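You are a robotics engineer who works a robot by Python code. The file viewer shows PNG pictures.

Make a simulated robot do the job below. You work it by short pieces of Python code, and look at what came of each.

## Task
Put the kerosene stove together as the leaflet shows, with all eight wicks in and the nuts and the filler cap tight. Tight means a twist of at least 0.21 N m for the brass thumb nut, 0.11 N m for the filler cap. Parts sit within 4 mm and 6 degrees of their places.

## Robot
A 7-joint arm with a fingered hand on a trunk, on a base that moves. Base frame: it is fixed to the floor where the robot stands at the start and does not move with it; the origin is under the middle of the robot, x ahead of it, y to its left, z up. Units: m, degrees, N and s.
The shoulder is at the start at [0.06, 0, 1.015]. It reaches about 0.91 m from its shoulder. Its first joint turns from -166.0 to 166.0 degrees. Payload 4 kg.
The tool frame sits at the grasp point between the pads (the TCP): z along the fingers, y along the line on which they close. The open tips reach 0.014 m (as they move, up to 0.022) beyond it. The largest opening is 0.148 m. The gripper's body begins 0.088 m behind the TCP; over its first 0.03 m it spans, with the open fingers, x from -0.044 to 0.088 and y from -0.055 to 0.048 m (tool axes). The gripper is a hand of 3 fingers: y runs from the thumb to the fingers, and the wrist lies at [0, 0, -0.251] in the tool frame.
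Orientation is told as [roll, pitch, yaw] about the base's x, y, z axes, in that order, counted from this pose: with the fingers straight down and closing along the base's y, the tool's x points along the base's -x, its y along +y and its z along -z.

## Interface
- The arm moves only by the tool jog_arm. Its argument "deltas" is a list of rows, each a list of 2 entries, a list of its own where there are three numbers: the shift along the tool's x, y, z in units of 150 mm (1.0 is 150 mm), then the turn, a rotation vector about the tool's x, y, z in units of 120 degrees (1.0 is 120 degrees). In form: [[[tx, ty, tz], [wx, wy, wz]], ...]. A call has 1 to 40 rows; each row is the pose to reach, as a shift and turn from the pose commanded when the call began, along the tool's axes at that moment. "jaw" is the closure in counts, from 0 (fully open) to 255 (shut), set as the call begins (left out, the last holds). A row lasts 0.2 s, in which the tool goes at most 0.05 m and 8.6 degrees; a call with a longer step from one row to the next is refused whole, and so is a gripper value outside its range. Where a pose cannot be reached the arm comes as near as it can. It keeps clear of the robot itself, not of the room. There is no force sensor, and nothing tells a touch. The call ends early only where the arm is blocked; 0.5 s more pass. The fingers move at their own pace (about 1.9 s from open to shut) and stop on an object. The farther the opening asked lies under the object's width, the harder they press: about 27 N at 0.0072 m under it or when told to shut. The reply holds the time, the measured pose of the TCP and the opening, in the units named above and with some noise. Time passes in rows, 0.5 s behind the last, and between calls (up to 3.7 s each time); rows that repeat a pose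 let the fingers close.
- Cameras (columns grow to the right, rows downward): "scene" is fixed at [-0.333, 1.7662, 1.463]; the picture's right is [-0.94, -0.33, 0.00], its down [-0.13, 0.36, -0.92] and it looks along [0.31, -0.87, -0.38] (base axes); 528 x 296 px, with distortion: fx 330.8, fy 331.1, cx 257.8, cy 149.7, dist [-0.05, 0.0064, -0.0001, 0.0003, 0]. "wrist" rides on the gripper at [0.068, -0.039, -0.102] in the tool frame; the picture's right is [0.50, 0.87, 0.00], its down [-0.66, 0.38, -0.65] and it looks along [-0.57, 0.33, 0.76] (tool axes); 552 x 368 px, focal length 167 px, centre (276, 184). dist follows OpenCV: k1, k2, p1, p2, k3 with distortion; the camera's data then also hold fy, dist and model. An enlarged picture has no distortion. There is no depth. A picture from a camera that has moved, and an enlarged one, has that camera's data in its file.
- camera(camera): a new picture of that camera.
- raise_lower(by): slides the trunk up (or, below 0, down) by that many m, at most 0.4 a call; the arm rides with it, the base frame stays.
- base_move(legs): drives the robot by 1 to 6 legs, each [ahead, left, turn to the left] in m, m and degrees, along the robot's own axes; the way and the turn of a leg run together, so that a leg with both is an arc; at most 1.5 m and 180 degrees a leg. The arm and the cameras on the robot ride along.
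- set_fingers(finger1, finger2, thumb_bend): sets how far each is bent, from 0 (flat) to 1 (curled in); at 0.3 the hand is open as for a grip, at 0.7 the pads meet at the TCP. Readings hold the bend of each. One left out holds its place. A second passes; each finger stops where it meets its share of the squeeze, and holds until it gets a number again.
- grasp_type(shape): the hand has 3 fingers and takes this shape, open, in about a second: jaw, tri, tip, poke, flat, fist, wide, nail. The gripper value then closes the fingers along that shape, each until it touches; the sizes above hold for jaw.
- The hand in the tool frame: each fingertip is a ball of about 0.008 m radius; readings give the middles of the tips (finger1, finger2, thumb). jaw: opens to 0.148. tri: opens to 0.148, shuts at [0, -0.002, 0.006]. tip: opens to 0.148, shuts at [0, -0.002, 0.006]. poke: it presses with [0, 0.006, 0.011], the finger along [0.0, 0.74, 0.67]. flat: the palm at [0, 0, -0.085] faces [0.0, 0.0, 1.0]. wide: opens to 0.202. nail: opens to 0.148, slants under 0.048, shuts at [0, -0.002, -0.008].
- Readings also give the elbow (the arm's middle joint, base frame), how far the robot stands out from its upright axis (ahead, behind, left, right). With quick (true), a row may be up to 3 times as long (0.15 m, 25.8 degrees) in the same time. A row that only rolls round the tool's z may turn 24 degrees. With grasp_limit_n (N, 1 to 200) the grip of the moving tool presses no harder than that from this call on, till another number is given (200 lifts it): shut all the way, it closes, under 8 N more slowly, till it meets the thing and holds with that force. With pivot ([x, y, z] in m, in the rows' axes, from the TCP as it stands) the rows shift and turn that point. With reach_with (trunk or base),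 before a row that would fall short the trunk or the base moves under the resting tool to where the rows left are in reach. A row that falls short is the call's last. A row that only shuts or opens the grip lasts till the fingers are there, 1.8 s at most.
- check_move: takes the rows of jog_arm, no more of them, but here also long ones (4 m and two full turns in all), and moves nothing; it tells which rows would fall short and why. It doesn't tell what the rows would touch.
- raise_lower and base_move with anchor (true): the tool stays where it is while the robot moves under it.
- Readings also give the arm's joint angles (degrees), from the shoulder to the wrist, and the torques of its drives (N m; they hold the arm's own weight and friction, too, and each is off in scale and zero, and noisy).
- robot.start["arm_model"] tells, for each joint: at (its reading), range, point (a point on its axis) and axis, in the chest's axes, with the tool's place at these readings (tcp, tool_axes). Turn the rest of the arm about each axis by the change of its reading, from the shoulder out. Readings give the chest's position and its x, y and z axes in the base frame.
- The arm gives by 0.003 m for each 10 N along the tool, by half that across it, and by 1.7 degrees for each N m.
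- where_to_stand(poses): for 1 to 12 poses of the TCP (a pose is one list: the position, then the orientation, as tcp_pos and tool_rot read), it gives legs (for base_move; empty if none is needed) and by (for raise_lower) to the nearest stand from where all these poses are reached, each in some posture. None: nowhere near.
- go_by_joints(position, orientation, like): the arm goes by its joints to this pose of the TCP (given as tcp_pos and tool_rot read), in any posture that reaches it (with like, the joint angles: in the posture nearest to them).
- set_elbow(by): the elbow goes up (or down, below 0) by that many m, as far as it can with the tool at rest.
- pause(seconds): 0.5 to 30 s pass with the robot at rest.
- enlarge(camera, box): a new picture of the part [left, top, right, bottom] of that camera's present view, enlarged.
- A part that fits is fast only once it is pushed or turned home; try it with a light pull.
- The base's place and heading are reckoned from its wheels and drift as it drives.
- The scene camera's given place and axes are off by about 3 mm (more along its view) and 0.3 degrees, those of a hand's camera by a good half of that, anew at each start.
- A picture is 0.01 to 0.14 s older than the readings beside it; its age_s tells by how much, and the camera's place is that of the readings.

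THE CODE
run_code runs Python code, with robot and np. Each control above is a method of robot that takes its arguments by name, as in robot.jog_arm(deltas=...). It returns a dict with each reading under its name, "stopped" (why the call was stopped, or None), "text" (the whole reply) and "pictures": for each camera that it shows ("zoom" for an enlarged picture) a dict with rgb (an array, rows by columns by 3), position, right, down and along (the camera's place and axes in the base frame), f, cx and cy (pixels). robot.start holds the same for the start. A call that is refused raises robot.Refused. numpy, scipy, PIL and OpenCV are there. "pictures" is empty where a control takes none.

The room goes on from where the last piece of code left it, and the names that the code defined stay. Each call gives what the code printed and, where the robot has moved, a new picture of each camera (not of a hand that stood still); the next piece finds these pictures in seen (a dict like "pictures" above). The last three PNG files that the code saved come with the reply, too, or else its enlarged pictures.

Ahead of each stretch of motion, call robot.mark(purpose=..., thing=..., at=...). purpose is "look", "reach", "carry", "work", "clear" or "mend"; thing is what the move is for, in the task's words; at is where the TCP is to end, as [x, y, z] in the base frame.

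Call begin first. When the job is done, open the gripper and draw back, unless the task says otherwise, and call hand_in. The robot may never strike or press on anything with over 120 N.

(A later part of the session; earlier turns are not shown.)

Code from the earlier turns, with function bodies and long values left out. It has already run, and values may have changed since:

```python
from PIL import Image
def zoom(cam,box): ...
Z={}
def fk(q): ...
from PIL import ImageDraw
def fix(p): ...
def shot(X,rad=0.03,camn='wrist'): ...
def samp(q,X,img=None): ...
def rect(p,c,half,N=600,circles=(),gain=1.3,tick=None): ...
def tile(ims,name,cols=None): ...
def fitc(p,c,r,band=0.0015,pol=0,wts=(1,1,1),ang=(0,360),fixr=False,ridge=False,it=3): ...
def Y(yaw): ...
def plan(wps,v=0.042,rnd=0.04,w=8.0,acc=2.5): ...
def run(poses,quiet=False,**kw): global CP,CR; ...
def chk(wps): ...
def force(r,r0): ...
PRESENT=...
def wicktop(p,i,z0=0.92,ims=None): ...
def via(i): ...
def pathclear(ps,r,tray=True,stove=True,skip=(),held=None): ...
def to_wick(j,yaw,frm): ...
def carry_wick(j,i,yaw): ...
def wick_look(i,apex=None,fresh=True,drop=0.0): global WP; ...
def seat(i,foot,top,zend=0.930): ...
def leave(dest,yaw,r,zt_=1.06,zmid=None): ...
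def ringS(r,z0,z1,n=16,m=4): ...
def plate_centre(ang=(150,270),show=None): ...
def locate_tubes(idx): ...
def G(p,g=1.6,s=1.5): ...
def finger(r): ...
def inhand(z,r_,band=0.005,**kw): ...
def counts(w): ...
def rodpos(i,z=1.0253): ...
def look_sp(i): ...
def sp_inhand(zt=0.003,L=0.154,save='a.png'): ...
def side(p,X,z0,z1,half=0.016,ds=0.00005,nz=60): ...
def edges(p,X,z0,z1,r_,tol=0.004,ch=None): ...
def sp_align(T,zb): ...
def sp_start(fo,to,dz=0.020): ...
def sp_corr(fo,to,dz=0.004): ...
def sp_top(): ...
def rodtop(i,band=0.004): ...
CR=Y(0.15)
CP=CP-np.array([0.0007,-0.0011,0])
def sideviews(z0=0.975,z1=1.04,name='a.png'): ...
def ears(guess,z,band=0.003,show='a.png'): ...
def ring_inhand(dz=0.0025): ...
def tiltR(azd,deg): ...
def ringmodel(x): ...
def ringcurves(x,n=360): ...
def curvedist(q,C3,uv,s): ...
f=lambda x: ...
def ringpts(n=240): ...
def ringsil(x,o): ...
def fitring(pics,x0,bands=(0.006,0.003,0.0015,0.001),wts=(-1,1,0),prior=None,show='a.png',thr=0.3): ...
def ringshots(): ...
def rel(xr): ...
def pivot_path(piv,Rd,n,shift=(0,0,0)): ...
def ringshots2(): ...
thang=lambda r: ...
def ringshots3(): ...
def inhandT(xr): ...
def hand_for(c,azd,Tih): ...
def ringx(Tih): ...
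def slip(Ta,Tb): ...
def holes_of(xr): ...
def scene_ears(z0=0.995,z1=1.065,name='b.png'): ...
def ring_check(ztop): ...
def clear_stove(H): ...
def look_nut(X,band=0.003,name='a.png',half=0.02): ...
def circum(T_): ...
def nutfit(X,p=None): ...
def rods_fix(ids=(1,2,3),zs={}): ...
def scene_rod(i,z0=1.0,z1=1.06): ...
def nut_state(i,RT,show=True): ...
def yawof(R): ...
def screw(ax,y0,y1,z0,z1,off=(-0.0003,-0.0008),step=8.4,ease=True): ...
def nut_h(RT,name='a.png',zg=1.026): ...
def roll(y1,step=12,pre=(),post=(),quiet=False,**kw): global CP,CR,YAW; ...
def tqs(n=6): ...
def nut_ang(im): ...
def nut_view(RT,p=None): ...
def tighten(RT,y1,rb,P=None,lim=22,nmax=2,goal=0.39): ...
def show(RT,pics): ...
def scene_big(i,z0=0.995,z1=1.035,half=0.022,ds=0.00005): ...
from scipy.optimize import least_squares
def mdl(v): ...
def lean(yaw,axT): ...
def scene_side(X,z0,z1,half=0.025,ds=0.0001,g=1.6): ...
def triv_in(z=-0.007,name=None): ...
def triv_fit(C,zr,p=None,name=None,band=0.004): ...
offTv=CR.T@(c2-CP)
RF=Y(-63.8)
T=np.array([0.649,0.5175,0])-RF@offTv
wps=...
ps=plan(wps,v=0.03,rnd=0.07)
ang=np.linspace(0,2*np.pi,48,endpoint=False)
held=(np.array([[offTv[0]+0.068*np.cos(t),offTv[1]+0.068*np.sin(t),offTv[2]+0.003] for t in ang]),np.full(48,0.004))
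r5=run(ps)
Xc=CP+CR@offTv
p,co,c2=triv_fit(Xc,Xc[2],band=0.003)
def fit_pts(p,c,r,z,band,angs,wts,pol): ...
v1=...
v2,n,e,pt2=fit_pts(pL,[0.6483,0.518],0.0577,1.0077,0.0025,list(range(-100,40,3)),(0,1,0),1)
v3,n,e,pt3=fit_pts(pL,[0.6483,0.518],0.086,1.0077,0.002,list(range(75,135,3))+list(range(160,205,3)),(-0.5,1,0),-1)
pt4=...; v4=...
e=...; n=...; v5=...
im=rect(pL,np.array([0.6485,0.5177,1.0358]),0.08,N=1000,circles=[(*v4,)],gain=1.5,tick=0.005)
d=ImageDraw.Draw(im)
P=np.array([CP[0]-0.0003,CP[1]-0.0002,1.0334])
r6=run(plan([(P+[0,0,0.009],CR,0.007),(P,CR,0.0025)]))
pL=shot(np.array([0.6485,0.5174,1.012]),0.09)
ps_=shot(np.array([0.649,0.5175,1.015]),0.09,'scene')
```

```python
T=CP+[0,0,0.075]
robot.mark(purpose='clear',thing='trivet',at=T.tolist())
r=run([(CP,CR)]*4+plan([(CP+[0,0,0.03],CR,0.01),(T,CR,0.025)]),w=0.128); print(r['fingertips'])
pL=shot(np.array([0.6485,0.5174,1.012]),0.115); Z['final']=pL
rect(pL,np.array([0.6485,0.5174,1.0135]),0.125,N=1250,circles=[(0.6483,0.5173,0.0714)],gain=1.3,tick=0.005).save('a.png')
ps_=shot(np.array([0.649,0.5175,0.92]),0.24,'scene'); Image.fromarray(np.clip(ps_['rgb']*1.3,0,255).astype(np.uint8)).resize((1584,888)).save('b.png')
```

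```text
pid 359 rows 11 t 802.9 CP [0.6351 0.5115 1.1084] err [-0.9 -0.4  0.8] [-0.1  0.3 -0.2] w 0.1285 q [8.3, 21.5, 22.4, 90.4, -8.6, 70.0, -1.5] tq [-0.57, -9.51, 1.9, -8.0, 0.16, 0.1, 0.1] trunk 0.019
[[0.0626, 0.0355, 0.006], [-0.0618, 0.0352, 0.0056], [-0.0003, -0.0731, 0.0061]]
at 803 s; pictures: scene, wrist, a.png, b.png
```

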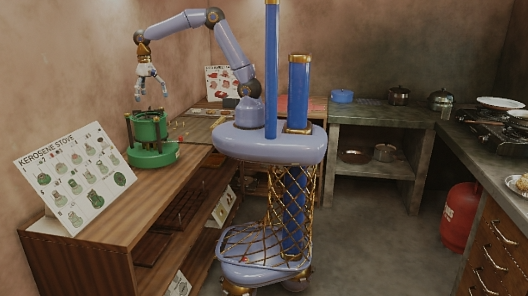

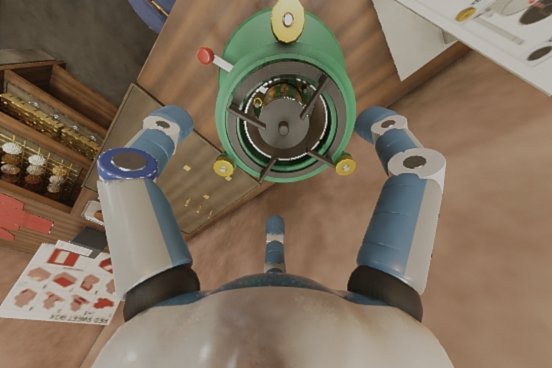

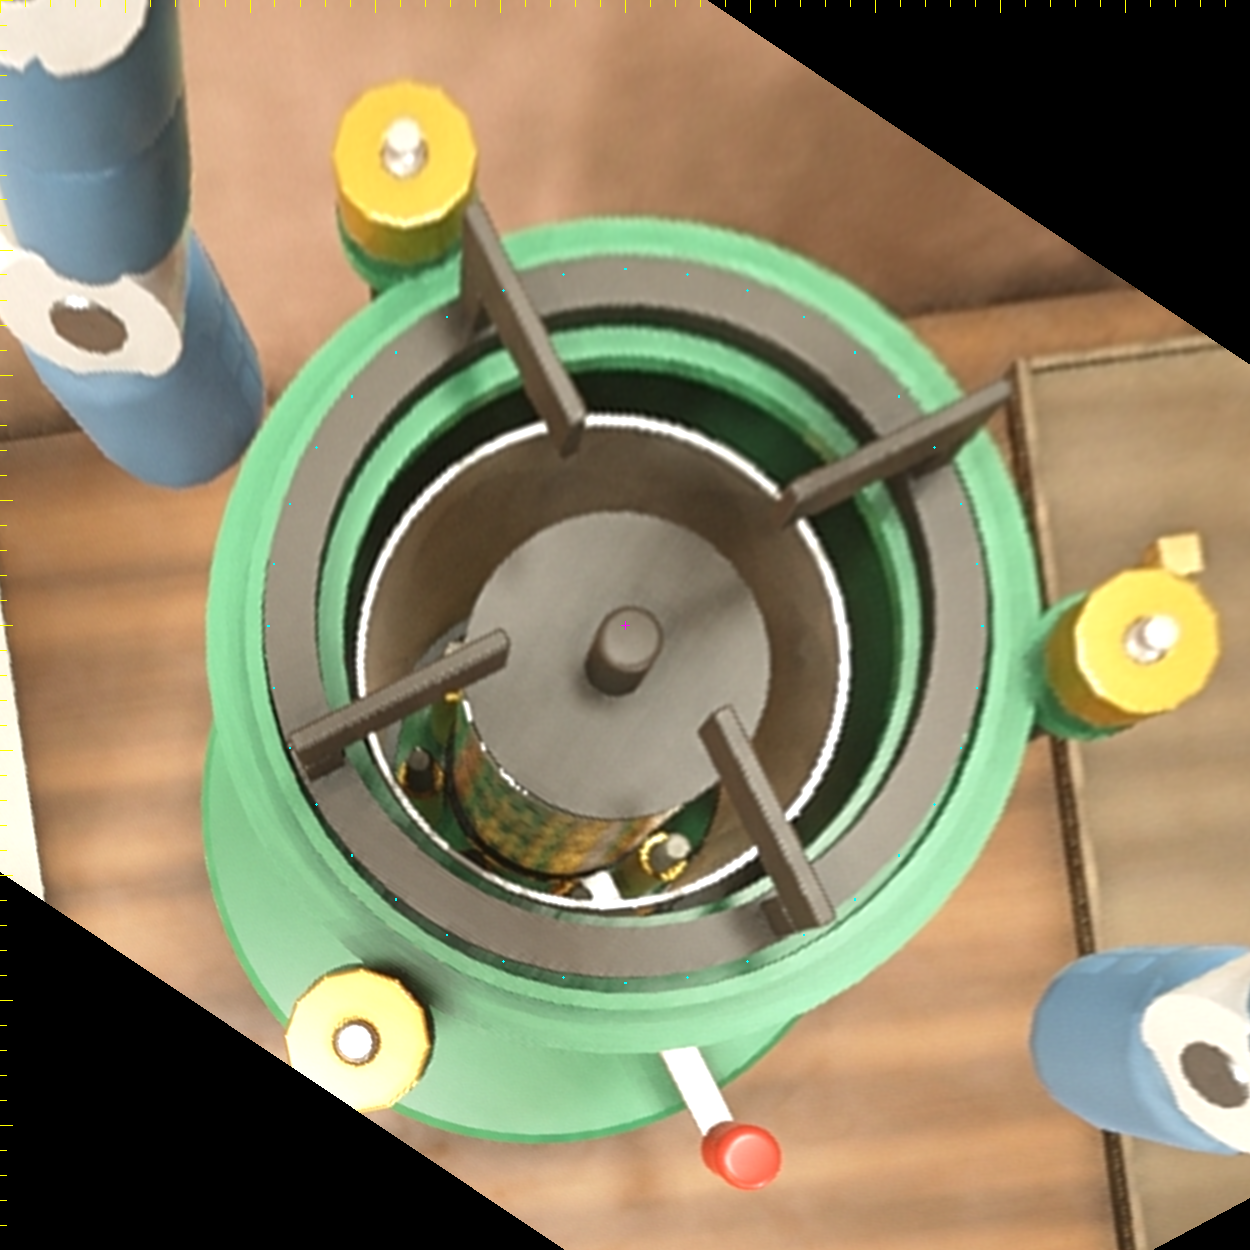

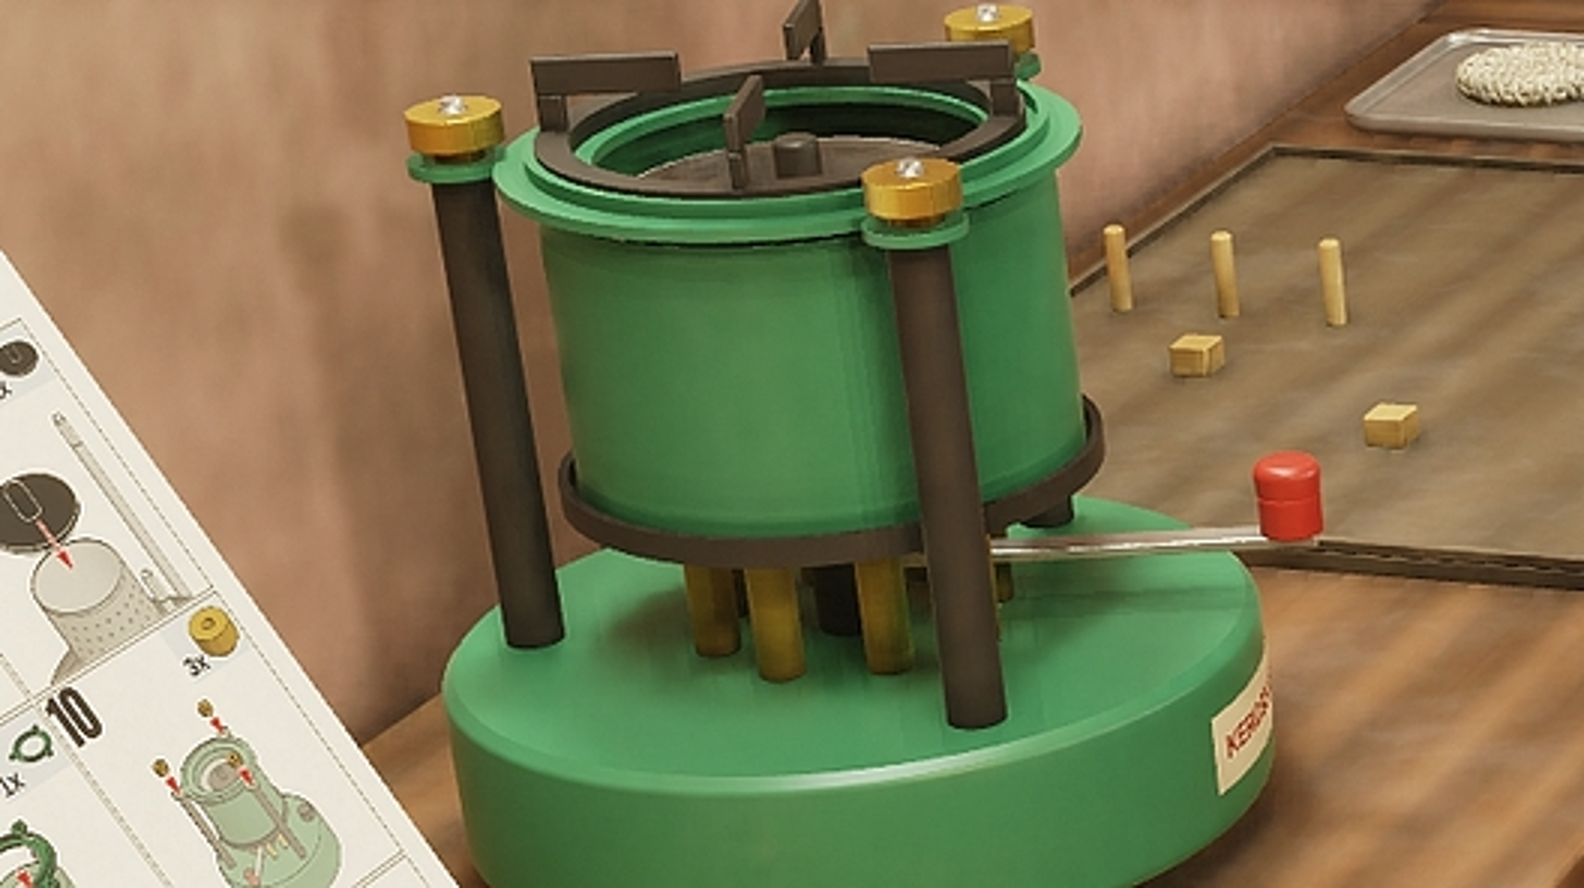

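```python
cs={}
for i in (1,2,3):
    X=rodpos(i)+[0.0004,0.0007,0]; p=shot(X,0.01); c_,rr,e,n=fitc(p,X,0.003,band=0.003,pol=-1,fixr=True,wts=(0,0,1)); c_,rr,e,n=fitc(p,c_,0.003,band=0.0007,pol=-1,wts=(0,0,1)); print(i,np.round(c_,4),round(rr,5),n); cs[i]=c_
o=fix(p)['position']; s=np.mean([0.0984*np.sqrt(3)/np.linalg.norm(cs[a]-cs[b]) for a,b in((1,2),(1,3),(2,3))]); cs={i:o+(cs[i]-o)*s for i in cs}; Cc=np.mean(list(cs.values()),0); dz=Cc[2]-1.0253
print('scale',s,'axis',Cc,'rod az',[round(np.degrees(np.arctan2(*(cs[i]-Cc)[1::-1]))%120,1) for i in cs])
pL=shot(np.array([0.6485,0.5174,1.012]),0.08)
def rep(nm,v,n,e): print(nm,'off mm',np.round((v[:2]-Cc[:2])*1e3,1),'r',round(v[2],4),n,round(e,2))
v,n,e,_=fit_pts(pL,[0.6485,0.5175],0.0575,1.0077+dz,0.002,list(range(-110,110,3)),(0,1,0),1); rep('ring opening',v,n,e)
v,n,e,_=fit_pts(pL,[0.6485,0.5175],0.0733,1.0127+dz,0.0015,list(range(80,290,3)),(0,1,0),1); rep('lip inner',v,n,e)
vt,n,e,ptt=fit_pts(pL,[0.650,0.5175],0.0714,1.0142+dz,0.002,list(range(-75,75,3)),(0,1,0),1); rep('trivet outer far',vt,n,e)
vt2,n,e,ptt2=fit_pts(pL,[0.650,0.5175],0.0714,1.0142+dz,0.0012,list(range(120,250,3)),(1,0,0),-1); rep('trivet outer near',vt2,n,e)
pp=np.vstack([ptt,ptt2]); f=least_squares(lambda v:np.linalg.norm(pp-v[:2],axis=1)-v[2],[0.65,0.5175,0.0714],loss='soft_l1',f_scale=0.0002); rep('trivet',f.x,len(pp),np.median(abs(f.fun))*1e3)
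c2,r2_,e,n=fitc(pL,[0.6485,0.5185,0.9938+dz],0.0532,band=0.003,pol=1,ridge=True); rep('outer sleeve',np.array([*c2[:2],r2_]),n,e)
for zd in (0.985,0.99):
    c3,r3_,e,n=fitc(pL,[0.648,0.5175,zd],0.033,band=0.005,pol=-1,wts=(0,0,1)); rep('disc z=%.3f'%zd,np.array([*c3[:2],r3_]),n,e)
rect(pL,np.array([*Cc[:2],1.0355+dz]),0.085,N=1020,circles=[(*Cc[:2],0.028),(*Cc[:2],0.070)],gain=1.4,tick=0.005).save('a.png')
ims=[]
for az in (26.8,116.8,206.8):
    X=np.array([0.649+0.068*np.cos(np.radians(az)),0.5175+0.068*np.sin(np.radians(az)),1.02]); ims.append(scene_side(X,0.995,1.05,half=0.022))
tile(ims,'b.png')
```

```text
1 [0.7358 0.5613 1.0253] 0.00303 117
2 [0.5654 0.5704 1.0253] 0.00301 120
3 [0.6424 0.4187 1.0253] 0.00302 120
scale 1.0002103458385458 axis [0.6479 0.5168 1.0253] rod az [np.float64(26.8), np.float64(27.0), np.float64(26.8)]
ring opening off mm [ 0.7 -0.2] r 0.0577 69 0.04
lip inner off mm [ 0.4 -0.1] r 0.0735 70 0.06
trivet outer far off mm [2.1 0.5] r 0.0723 47 0.08
trivet outer near off mm [1.4 1.1] r 0.0712 36 0.07
trivet off mm [2.3 0.7] r 0.072 83 0.08
outer sleeve off mm [0.2 1.8] r 0.0532 105 0.08
disc z=0.985 off mm [ 2.6 -2.9] r 0.035 93 0.13
disc z=0.990 off mm [ 0.9 -2. ] r 0.0343 90 0.12
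at 803 s; pictures: a.png, b.png
```

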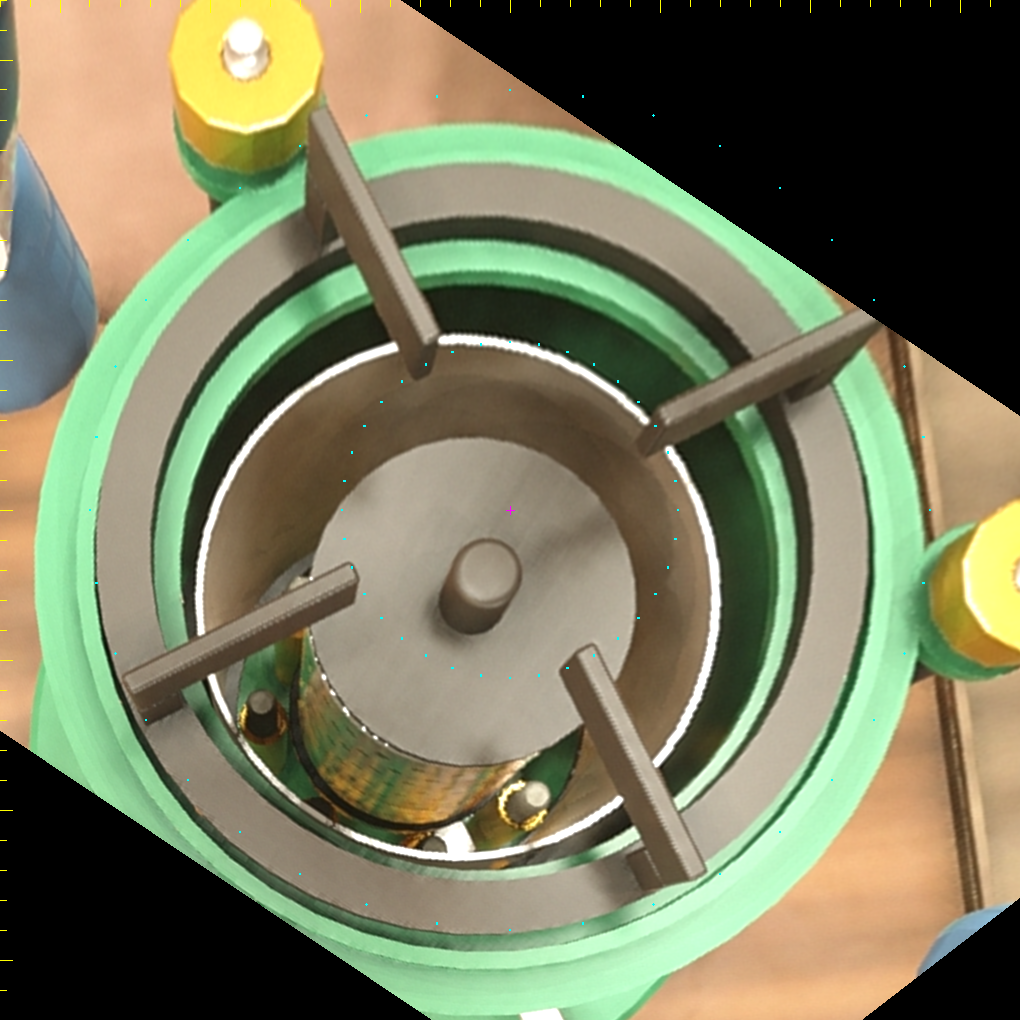

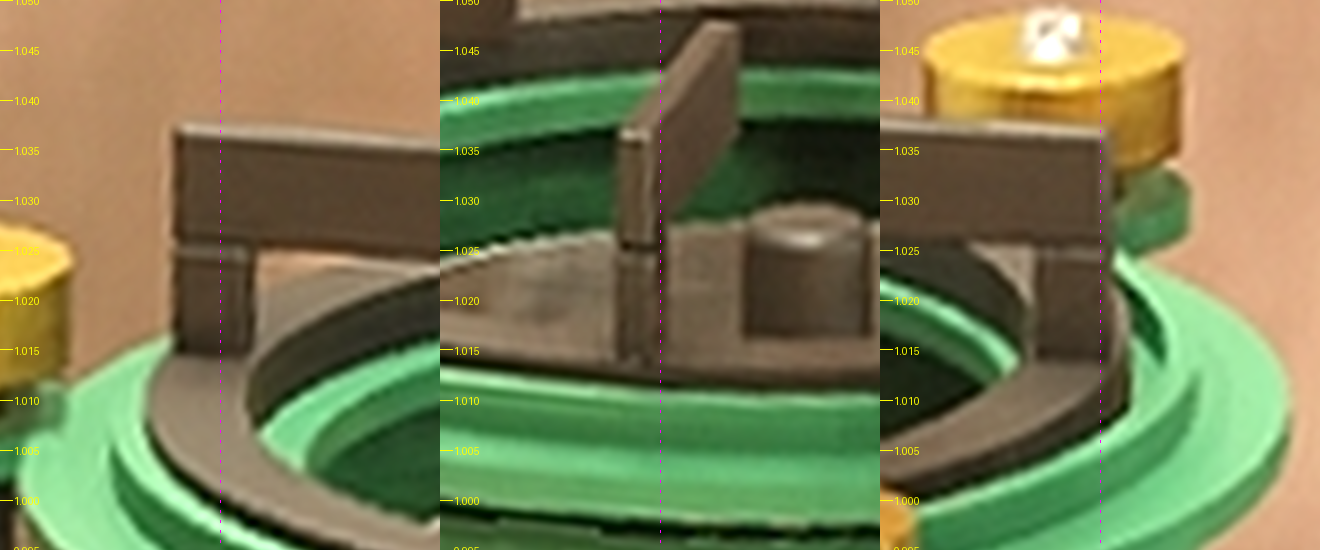

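```python
T=np.array([0.54,0.36,1.16]); wps=[(CP+[-0.02,-0.03,0.035],CR),(T,CR)]; print(chk(wps))
robot.mark(purpose='clear',thing='kerosene stove',at=T.tolist())
r=run(plan(wps,v=0.035),jaw=0)
ps_=zoom('scene',[0,60,260,260]); Image.fromarray(np.clip(ps_['rgb']*1.2,0,255).astype(np.uint8)).resize((ps_['rgb'].shape[1]*2,ps_['rgb'].shape[0]*2)).save('a.png')
```

```text
every row is in reach
fingertips at the last pose, as now bent (base frame): [[0.545, 0.431, 1.155], [0.6, 0.32, 1.155], [0.475, 0.328, 1.155]]
pid 360 rows 7 t 804.6 CP [0.54 0.36 1.16] err [-0.8 -1.1 -0.4] [ 0.   0.2 -0.2] w 0.1476 q [24.8, -1.3, 14.0, 108.6, 0.3, 72.7, -28.1] tq [-0.62, -4.9, 1.17, -8.92, 0.15, 0.17, 0.07] trunk 0.019
at 805 s; pictures: scene, wrist, a.png
```

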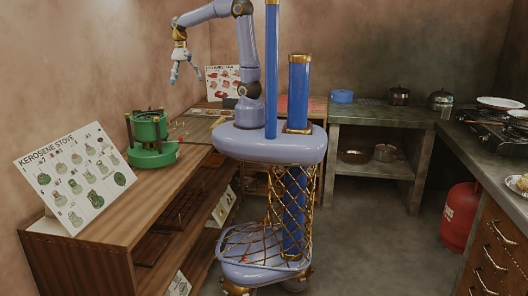

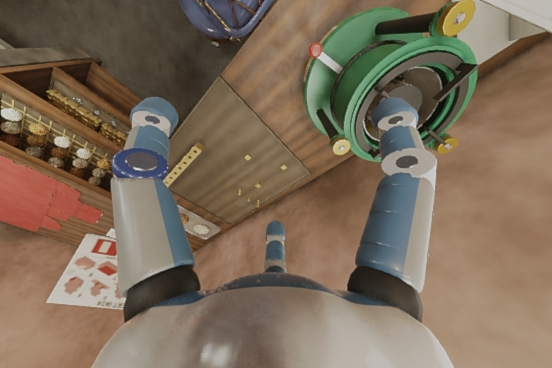

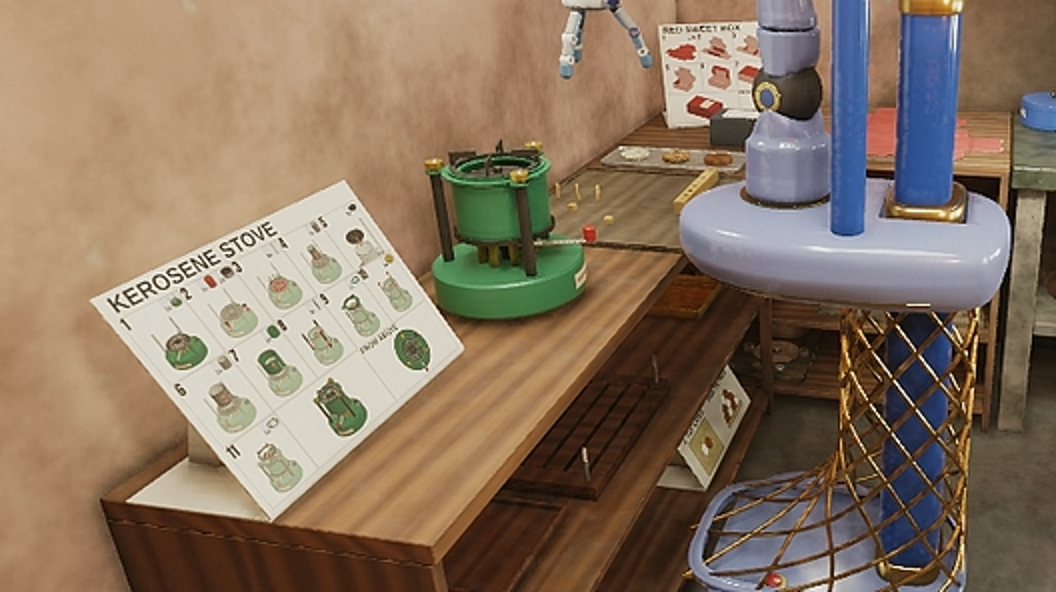

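Request:
hand_in()

```text
Handed in.
```

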